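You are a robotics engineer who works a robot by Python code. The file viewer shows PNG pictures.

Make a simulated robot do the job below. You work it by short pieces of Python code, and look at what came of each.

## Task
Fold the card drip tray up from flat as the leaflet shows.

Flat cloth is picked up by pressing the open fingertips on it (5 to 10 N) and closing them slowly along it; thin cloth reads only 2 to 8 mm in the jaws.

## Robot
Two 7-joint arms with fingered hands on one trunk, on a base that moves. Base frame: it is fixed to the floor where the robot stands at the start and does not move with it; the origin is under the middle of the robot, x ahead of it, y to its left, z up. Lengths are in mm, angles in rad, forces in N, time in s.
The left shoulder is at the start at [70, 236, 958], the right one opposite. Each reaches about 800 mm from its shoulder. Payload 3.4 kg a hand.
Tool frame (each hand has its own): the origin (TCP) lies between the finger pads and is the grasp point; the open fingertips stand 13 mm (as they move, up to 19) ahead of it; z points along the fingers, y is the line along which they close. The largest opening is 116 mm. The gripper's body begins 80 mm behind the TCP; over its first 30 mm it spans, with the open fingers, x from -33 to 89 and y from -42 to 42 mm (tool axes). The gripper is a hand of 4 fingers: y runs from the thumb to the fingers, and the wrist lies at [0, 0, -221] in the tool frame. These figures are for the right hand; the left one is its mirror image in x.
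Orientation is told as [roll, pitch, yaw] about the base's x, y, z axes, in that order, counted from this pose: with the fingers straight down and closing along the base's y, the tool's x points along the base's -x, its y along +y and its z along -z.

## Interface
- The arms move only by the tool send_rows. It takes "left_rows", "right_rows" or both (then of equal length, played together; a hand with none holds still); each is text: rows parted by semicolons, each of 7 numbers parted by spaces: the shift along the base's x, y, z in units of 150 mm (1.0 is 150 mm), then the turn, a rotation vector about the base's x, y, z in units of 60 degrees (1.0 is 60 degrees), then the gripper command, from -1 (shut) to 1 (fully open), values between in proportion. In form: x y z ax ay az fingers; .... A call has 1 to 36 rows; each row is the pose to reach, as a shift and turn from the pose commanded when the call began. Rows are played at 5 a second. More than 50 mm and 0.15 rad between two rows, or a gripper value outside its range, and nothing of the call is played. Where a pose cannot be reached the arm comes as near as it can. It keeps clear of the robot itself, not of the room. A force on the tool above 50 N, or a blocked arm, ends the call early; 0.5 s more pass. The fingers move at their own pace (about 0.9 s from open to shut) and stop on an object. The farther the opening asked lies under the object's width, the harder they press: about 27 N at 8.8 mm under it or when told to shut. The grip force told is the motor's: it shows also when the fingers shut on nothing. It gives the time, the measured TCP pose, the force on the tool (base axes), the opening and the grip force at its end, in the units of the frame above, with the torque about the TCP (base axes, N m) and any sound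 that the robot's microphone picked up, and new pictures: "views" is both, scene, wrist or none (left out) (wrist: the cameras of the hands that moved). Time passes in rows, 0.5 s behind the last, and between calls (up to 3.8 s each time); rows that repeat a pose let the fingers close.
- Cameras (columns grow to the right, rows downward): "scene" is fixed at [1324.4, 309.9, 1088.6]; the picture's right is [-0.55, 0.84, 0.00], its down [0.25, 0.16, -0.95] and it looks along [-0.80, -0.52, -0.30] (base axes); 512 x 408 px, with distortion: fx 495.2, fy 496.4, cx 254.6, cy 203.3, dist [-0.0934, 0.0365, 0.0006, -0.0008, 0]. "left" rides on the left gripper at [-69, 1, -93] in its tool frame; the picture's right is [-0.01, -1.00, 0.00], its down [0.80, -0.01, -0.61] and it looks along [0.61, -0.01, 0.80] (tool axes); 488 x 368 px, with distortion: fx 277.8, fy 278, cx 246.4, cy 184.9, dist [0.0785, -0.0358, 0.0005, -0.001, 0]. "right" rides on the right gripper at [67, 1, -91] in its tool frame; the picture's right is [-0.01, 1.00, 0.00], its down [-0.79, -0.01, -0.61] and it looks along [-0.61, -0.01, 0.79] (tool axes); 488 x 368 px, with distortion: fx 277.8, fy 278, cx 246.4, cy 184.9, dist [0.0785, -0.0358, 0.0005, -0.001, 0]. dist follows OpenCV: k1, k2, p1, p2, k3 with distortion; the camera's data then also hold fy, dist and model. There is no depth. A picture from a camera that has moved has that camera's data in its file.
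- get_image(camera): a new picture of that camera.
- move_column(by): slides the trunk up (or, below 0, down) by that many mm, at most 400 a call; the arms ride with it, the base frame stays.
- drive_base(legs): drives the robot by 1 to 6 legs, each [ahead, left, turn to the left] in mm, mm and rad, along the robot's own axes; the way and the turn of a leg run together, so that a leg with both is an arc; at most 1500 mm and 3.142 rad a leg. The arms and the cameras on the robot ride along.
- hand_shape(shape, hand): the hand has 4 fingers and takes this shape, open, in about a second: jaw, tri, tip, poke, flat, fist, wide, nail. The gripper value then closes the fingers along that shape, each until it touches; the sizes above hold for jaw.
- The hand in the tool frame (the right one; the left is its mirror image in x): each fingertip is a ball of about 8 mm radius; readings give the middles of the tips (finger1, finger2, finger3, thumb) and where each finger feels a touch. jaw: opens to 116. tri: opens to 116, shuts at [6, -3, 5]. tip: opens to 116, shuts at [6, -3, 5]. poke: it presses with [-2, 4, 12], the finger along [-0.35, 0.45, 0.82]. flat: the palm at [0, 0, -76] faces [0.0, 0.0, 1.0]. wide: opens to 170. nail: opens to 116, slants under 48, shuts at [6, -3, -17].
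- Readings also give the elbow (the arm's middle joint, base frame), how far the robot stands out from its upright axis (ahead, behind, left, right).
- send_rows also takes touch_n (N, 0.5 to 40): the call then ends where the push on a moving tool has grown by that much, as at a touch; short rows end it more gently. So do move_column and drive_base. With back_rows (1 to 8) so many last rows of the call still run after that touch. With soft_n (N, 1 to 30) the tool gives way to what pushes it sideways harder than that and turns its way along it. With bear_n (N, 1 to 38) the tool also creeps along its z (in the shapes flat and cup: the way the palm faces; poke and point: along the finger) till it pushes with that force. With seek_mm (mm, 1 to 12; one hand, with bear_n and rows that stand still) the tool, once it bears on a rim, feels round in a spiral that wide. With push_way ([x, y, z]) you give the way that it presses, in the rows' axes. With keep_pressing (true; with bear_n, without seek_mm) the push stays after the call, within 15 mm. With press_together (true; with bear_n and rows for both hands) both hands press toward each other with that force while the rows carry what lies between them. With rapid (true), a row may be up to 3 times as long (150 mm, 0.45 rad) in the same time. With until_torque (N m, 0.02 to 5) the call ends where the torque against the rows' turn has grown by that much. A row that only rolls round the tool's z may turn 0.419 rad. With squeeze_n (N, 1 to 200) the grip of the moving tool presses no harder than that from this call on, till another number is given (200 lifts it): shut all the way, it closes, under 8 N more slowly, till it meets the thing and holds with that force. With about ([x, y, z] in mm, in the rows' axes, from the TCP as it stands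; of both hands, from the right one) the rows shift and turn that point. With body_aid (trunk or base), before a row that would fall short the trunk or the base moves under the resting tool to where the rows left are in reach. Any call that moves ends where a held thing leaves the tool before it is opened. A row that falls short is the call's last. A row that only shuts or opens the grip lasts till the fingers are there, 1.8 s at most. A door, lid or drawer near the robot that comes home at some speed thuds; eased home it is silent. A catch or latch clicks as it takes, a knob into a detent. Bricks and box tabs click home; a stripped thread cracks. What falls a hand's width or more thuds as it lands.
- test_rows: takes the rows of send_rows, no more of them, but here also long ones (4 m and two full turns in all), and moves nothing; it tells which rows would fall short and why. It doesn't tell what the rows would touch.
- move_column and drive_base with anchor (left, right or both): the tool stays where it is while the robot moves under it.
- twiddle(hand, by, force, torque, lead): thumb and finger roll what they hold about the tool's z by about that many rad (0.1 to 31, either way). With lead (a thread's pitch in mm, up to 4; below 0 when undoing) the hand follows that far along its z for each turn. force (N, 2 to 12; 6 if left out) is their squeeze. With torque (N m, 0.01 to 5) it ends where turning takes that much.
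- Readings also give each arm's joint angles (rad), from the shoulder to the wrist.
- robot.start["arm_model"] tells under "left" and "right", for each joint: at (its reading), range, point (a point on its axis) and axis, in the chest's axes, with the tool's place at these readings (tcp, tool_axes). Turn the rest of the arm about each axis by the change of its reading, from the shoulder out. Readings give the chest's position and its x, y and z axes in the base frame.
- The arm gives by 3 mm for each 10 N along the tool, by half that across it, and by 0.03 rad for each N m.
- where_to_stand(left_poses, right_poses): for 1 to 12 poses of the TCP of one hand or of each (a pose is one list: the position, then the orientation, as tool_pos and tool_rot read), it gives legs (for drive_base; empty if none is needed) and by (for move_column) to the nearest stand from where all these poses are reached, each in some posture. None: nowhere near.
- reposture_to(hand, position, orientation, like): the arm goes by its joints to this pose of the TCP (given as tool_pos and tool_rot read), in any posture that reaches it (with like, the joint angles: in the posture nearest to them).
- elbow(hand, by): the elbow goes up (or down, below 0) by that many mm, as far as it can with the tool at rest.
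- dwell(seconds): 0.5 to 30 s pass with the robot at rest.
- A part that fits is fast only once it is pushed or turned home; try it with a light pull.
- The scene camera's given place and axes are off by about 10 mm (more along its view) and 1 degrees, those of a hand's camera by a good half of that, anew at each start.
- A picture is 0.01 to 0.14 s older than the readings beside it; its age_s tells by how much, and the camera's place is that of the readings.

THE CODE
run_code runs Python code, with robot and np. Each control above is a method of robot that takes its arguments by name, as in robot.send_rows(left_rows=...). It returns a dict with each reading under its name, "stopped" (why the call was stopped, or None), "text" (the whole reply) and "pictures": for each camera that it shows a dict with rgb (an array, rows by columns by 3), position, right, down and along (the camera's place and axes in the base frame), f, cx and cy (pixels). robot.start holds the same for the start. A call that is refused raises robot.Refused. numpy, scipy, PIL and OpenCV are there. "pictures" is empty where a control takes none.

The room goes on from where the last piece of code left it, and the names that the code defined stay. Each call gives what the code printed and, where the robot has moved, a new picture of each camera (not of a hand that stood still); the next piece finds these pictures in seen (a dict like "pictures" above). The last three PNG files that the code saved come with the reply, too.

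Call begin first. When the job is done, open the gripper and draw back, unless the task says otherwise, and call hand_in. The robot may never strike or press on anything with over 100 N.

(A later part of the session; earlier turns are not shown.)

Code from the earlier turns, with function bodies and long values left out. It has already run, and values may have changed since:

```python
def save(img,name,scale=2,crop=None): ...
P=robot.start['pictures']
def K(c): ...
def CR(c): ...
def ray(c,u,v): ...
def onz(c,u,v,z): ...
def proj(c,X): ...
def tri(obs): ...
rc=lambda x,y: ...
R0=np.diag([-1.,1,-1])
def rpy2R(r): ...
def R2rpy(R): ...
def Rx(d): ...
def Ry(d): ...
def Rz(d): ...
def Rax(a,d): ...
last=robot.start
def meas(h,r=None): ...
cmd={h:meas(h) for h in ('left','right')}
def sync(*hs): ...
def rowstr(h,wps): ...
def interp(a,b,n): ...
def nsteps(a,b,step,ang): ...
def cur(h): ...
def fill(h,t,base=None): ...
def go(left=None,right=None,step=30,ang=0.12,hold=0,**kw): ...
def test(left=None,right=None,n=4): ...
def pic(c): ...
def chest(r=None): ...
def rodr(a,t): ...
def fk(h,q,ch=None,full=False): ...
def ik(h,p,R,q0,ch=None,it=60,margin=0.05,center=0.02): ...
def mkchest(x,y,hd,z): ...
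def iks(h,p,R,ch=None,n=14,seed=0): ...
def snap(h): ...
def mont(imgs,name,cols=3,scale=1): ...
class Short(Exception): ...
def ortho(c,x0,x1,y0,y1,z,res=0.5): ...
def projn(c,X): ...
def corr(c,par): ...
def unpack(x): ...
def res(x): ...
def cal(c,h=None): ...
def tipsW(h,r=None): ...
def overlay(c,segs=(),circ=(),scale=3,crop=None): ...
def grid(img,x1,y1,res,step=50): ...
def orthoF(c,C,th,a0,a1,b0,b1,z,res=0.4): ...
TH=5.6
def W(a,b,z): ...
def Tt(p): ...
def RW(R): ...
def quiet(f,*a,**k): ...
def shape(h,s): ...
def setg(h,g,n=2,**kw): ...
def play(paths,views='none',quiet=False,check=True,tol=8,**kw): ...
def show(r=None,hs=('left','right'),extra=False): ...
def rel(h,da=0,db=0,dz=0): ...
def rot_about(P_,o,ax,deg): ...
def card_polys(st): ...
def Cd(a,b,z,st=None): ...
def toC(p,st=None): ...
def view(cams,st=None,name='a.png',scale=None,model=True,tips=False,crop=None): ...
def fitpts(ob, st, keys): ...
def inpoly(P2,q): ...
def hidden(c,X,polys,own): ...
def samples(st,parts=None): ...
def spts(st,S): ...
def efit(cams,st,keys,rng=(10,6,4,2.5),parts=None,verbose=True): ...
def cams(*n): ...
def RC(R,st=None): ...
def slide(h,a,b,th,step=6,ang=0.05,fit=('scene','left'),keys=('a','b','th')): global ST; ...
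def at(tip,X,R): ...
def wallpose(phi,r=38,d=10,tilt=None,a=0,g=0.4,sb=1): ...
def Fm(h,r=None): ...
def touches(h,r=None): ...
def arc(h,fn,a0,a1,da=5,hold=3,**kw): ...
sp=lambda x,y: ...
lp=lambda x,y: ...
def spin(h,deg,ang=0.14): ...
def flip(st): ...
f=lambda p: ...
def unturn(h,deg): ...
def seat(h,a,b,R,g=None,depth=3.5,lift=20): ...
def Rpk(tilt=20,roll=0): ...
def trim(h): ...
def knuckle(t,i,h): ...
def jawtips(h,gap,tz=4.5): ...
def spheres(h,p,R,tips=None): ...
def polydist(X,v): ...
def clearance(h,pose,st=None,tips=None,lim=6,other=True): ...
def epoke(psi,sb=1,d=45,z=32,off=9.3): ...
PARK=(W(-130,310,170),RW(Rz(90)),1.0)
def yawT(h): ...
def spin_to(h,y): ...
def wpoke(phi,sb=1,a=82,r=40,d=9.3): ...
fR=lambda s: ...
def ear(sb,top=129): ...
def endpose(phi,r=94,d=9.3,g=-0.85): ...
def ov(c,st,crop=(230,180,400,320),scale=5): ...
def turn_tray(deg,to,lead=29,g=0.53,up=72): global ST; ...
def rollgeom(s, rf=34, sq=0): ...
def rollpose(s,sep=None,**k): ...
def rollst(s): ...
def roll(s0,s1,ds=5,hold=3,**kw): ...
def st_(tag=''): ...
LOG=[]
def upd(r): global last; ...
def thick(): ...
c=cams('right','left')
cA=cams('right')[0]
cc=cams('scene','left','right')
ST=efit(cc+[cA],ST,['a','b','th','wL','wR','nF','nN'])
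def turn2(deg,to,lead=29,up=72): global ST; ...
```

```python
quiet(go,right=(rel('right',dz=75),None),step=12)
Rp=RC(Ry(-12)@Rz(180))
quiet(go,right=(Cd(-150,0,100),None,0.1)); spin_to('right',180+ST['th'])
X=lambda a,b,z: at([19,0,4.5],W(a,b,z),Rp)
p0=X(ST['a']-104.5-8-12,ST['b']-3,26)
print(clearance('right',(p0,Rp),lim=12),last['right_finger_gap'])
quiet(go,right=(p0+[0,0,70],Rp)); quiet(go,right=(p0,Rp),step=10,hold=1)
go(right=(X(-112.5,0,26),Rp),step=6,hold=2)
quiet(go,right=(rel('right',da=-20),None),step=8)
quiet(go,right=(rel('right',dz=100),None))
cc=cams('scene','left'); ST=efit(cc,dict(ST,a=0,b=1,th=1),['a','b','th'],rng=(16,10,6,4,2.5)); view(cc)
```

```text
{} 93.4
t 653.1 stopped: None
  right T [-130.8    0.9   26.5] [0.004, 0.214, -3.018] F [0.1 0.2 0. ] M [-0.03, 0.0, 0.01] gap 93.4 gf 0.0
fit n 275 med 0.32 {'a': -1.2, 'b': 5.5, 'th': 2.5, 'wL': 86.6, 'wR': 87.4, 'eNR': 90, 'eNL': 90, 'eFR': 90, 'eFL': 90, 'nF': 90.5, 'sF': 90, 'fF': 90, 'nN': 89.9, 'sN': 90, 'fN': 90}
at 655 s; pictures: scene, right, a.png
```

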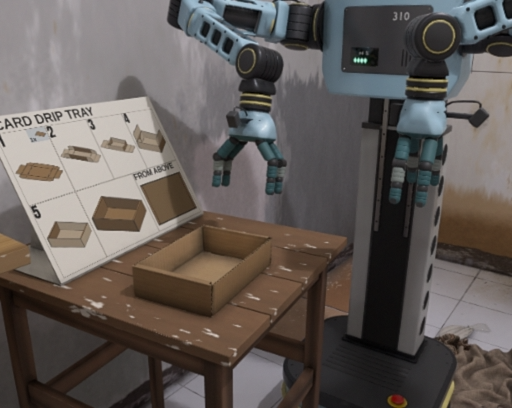

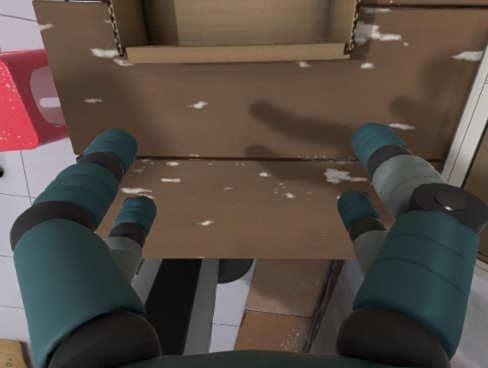

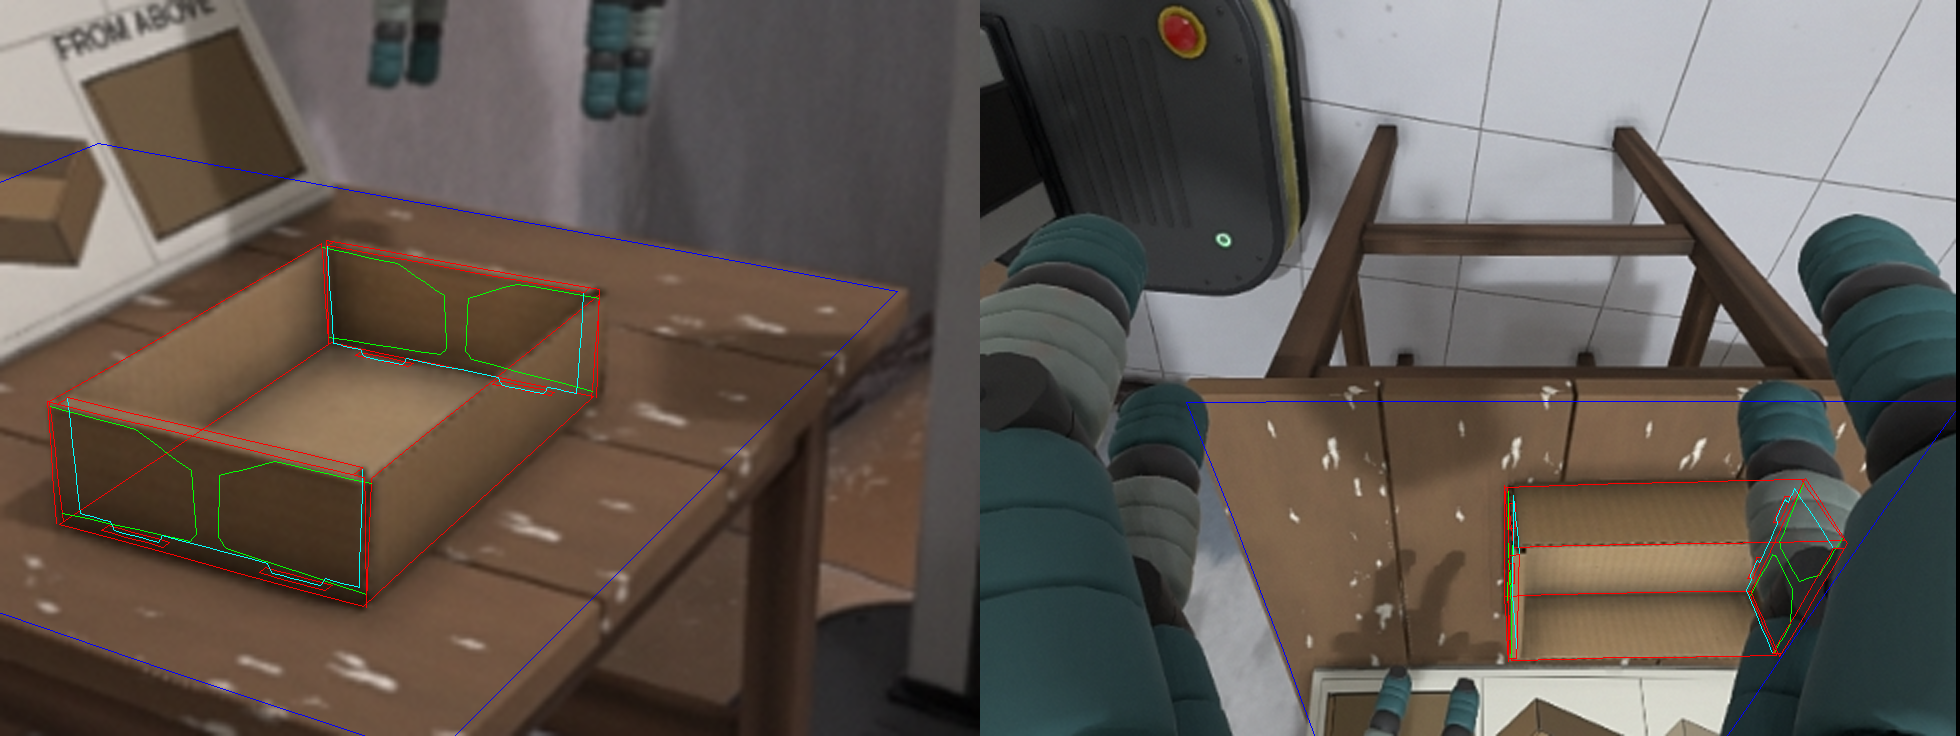

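```python
r=upd(robot.dwell(seconds=15))
quiet(go,right=(W(0,5,130),Rz(TH)@Ry(-36)@Rz(180)@R0,0.9),hold=2)
cc=cams('scene','right'); ST=efit(cc,ST,['a','b','th','wL','wR','nF','nN'])
save(cc[1]['rgb'],'a.png',3)
go(right=(W(-240,-20,230),RW(Rz(150)),1.0),left=(W(-220,320,230),None,1.0),hold=2)
shape('right','jaw')
print([l for t in LOG for l in t.split('\n') if 'heard' in l])
s=pic('scene'); mont([P['scene']['rgb'],s['rgb']],'b.png',2,1.6)
```

```text
fit n 365 med 0.31 {'a': -1.3, 'b': 6.9, 'th': 1.5, 'wL': 87.8, 'wR': 88.5, 'eNR': 90, 'eNL': 90, 'eFR': 90, 'eFL': 90, 'nF': 94.1, 'sF': 90, 'fF': 90, 'nN': 92.2, 'sN': 90, 'fN': 90}
t 674.7 stopped: None
  left T [-220.6  319.5  229.7] [-0.001, 0.001, 1.663] F [-0.4 -0.1  0.3] M [0.05, 0.02, 0.01] gap 115.7 gf 0.0
  right T [-237.8  -20.2  228. ] [0.007, 0.004, 2.716] F [-0.9 -0.3  0.3] M [-0.02, -0.03, 0.03] gap 169.3 gf 0.0
['heard: click, click', 'heard: click, click']
at 676 s; pictures: scene, right, left, a.png, b.png
```

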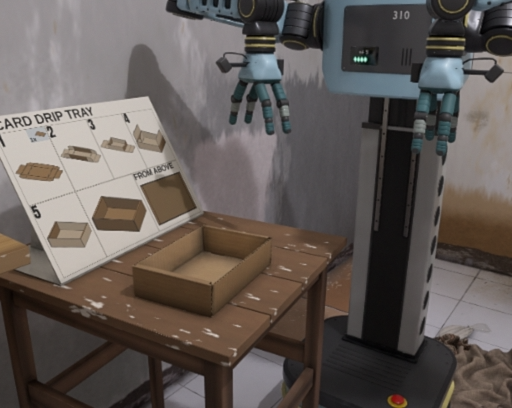

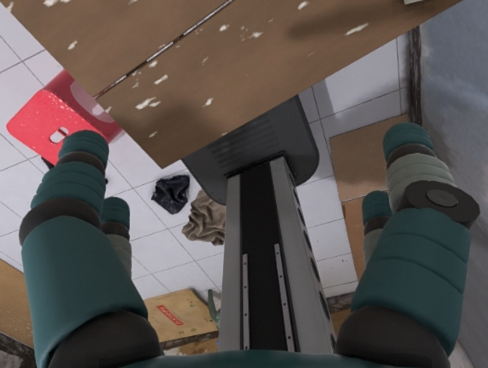

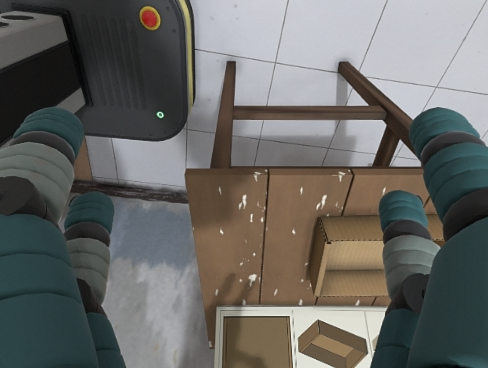

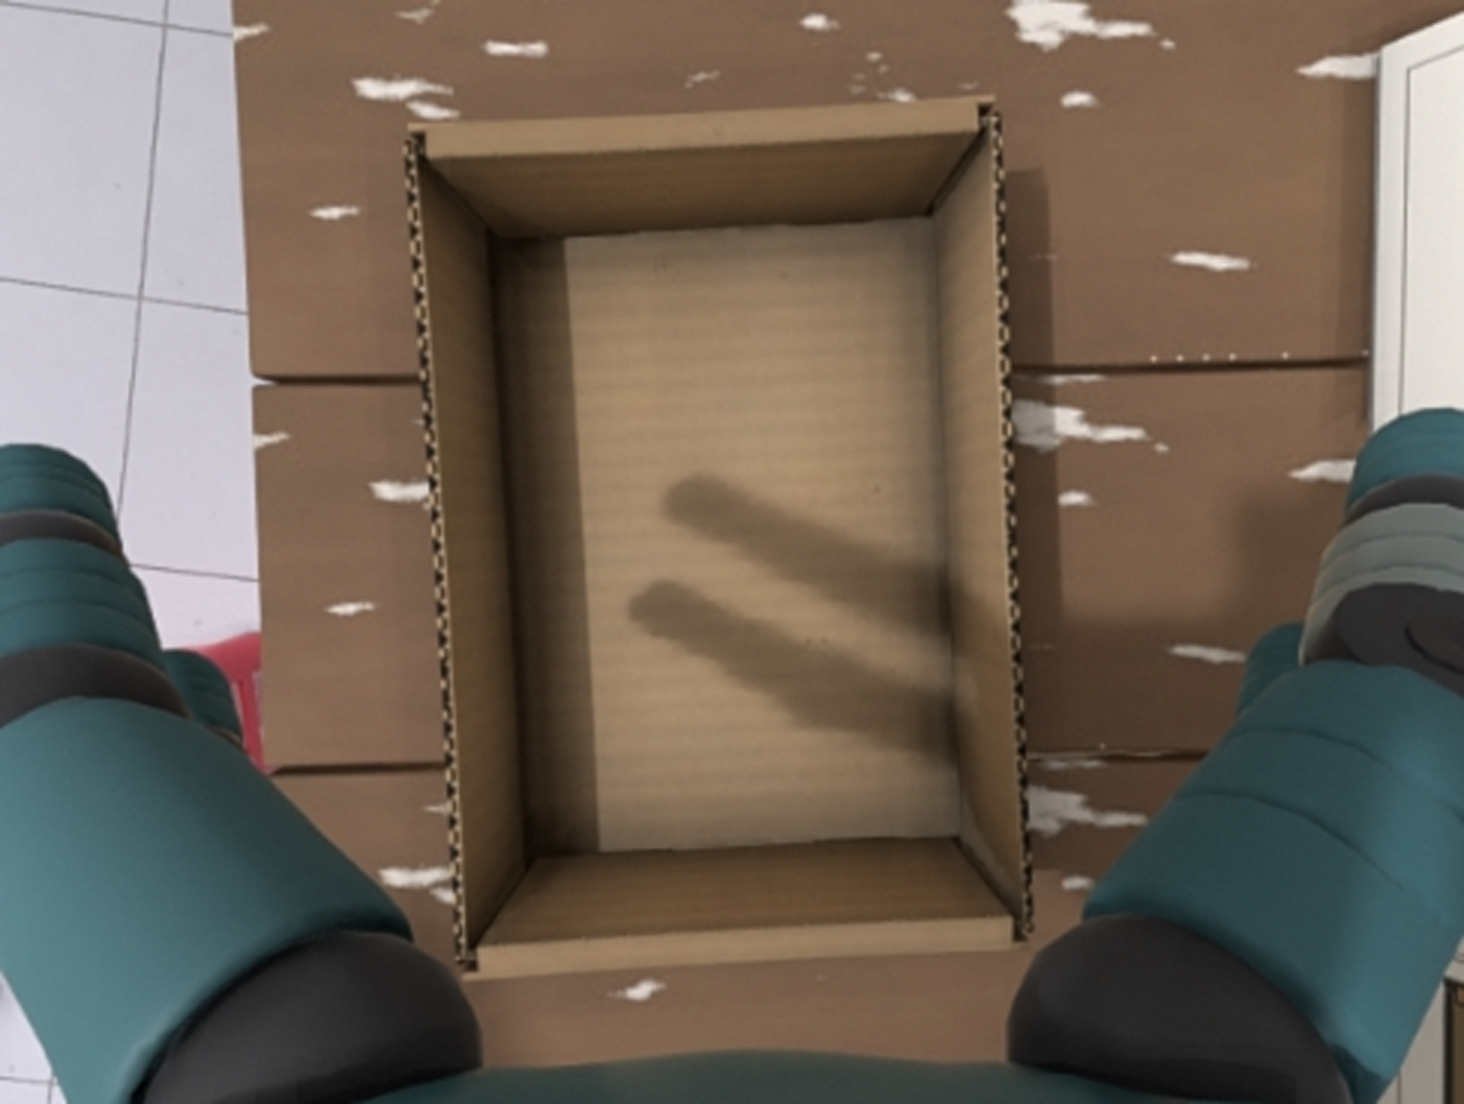

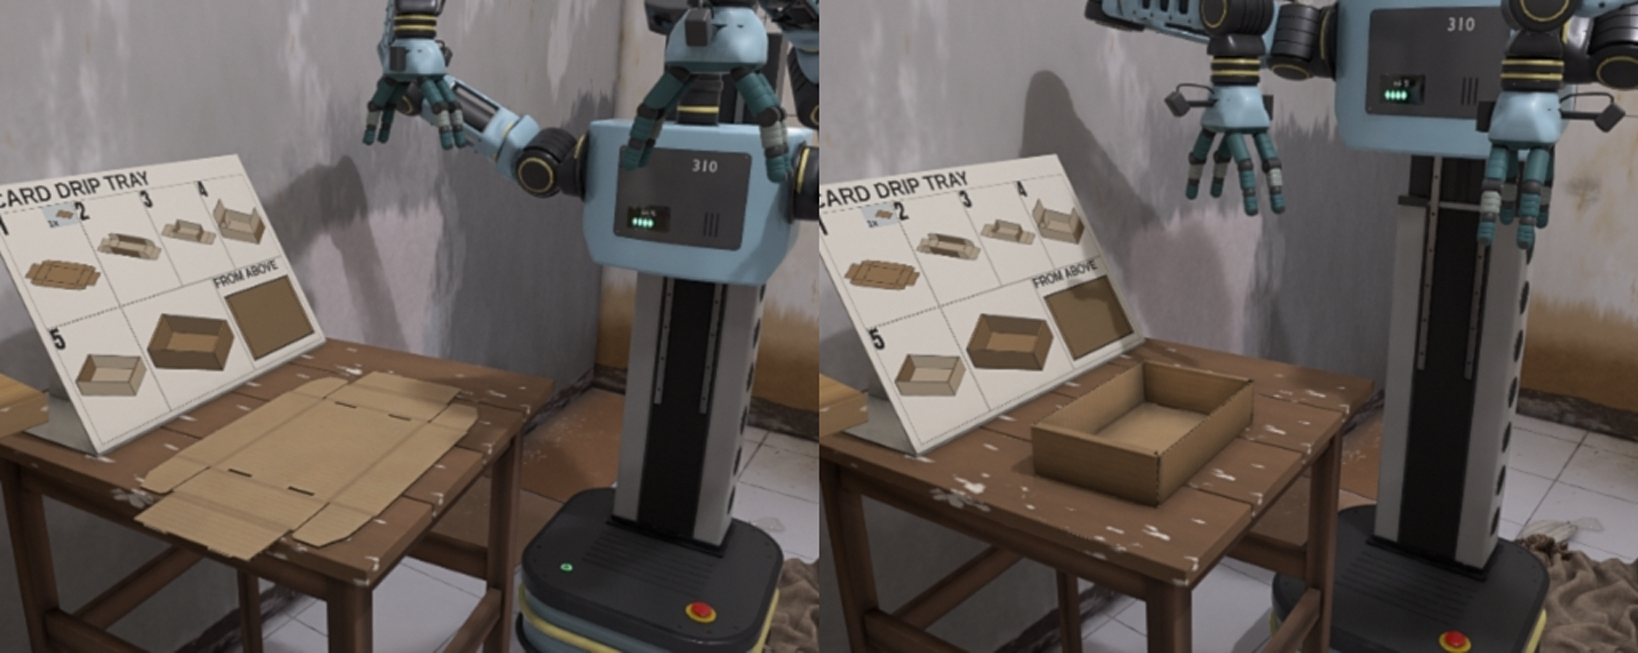

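Request:
hand_in()

```text
Handed in.
```

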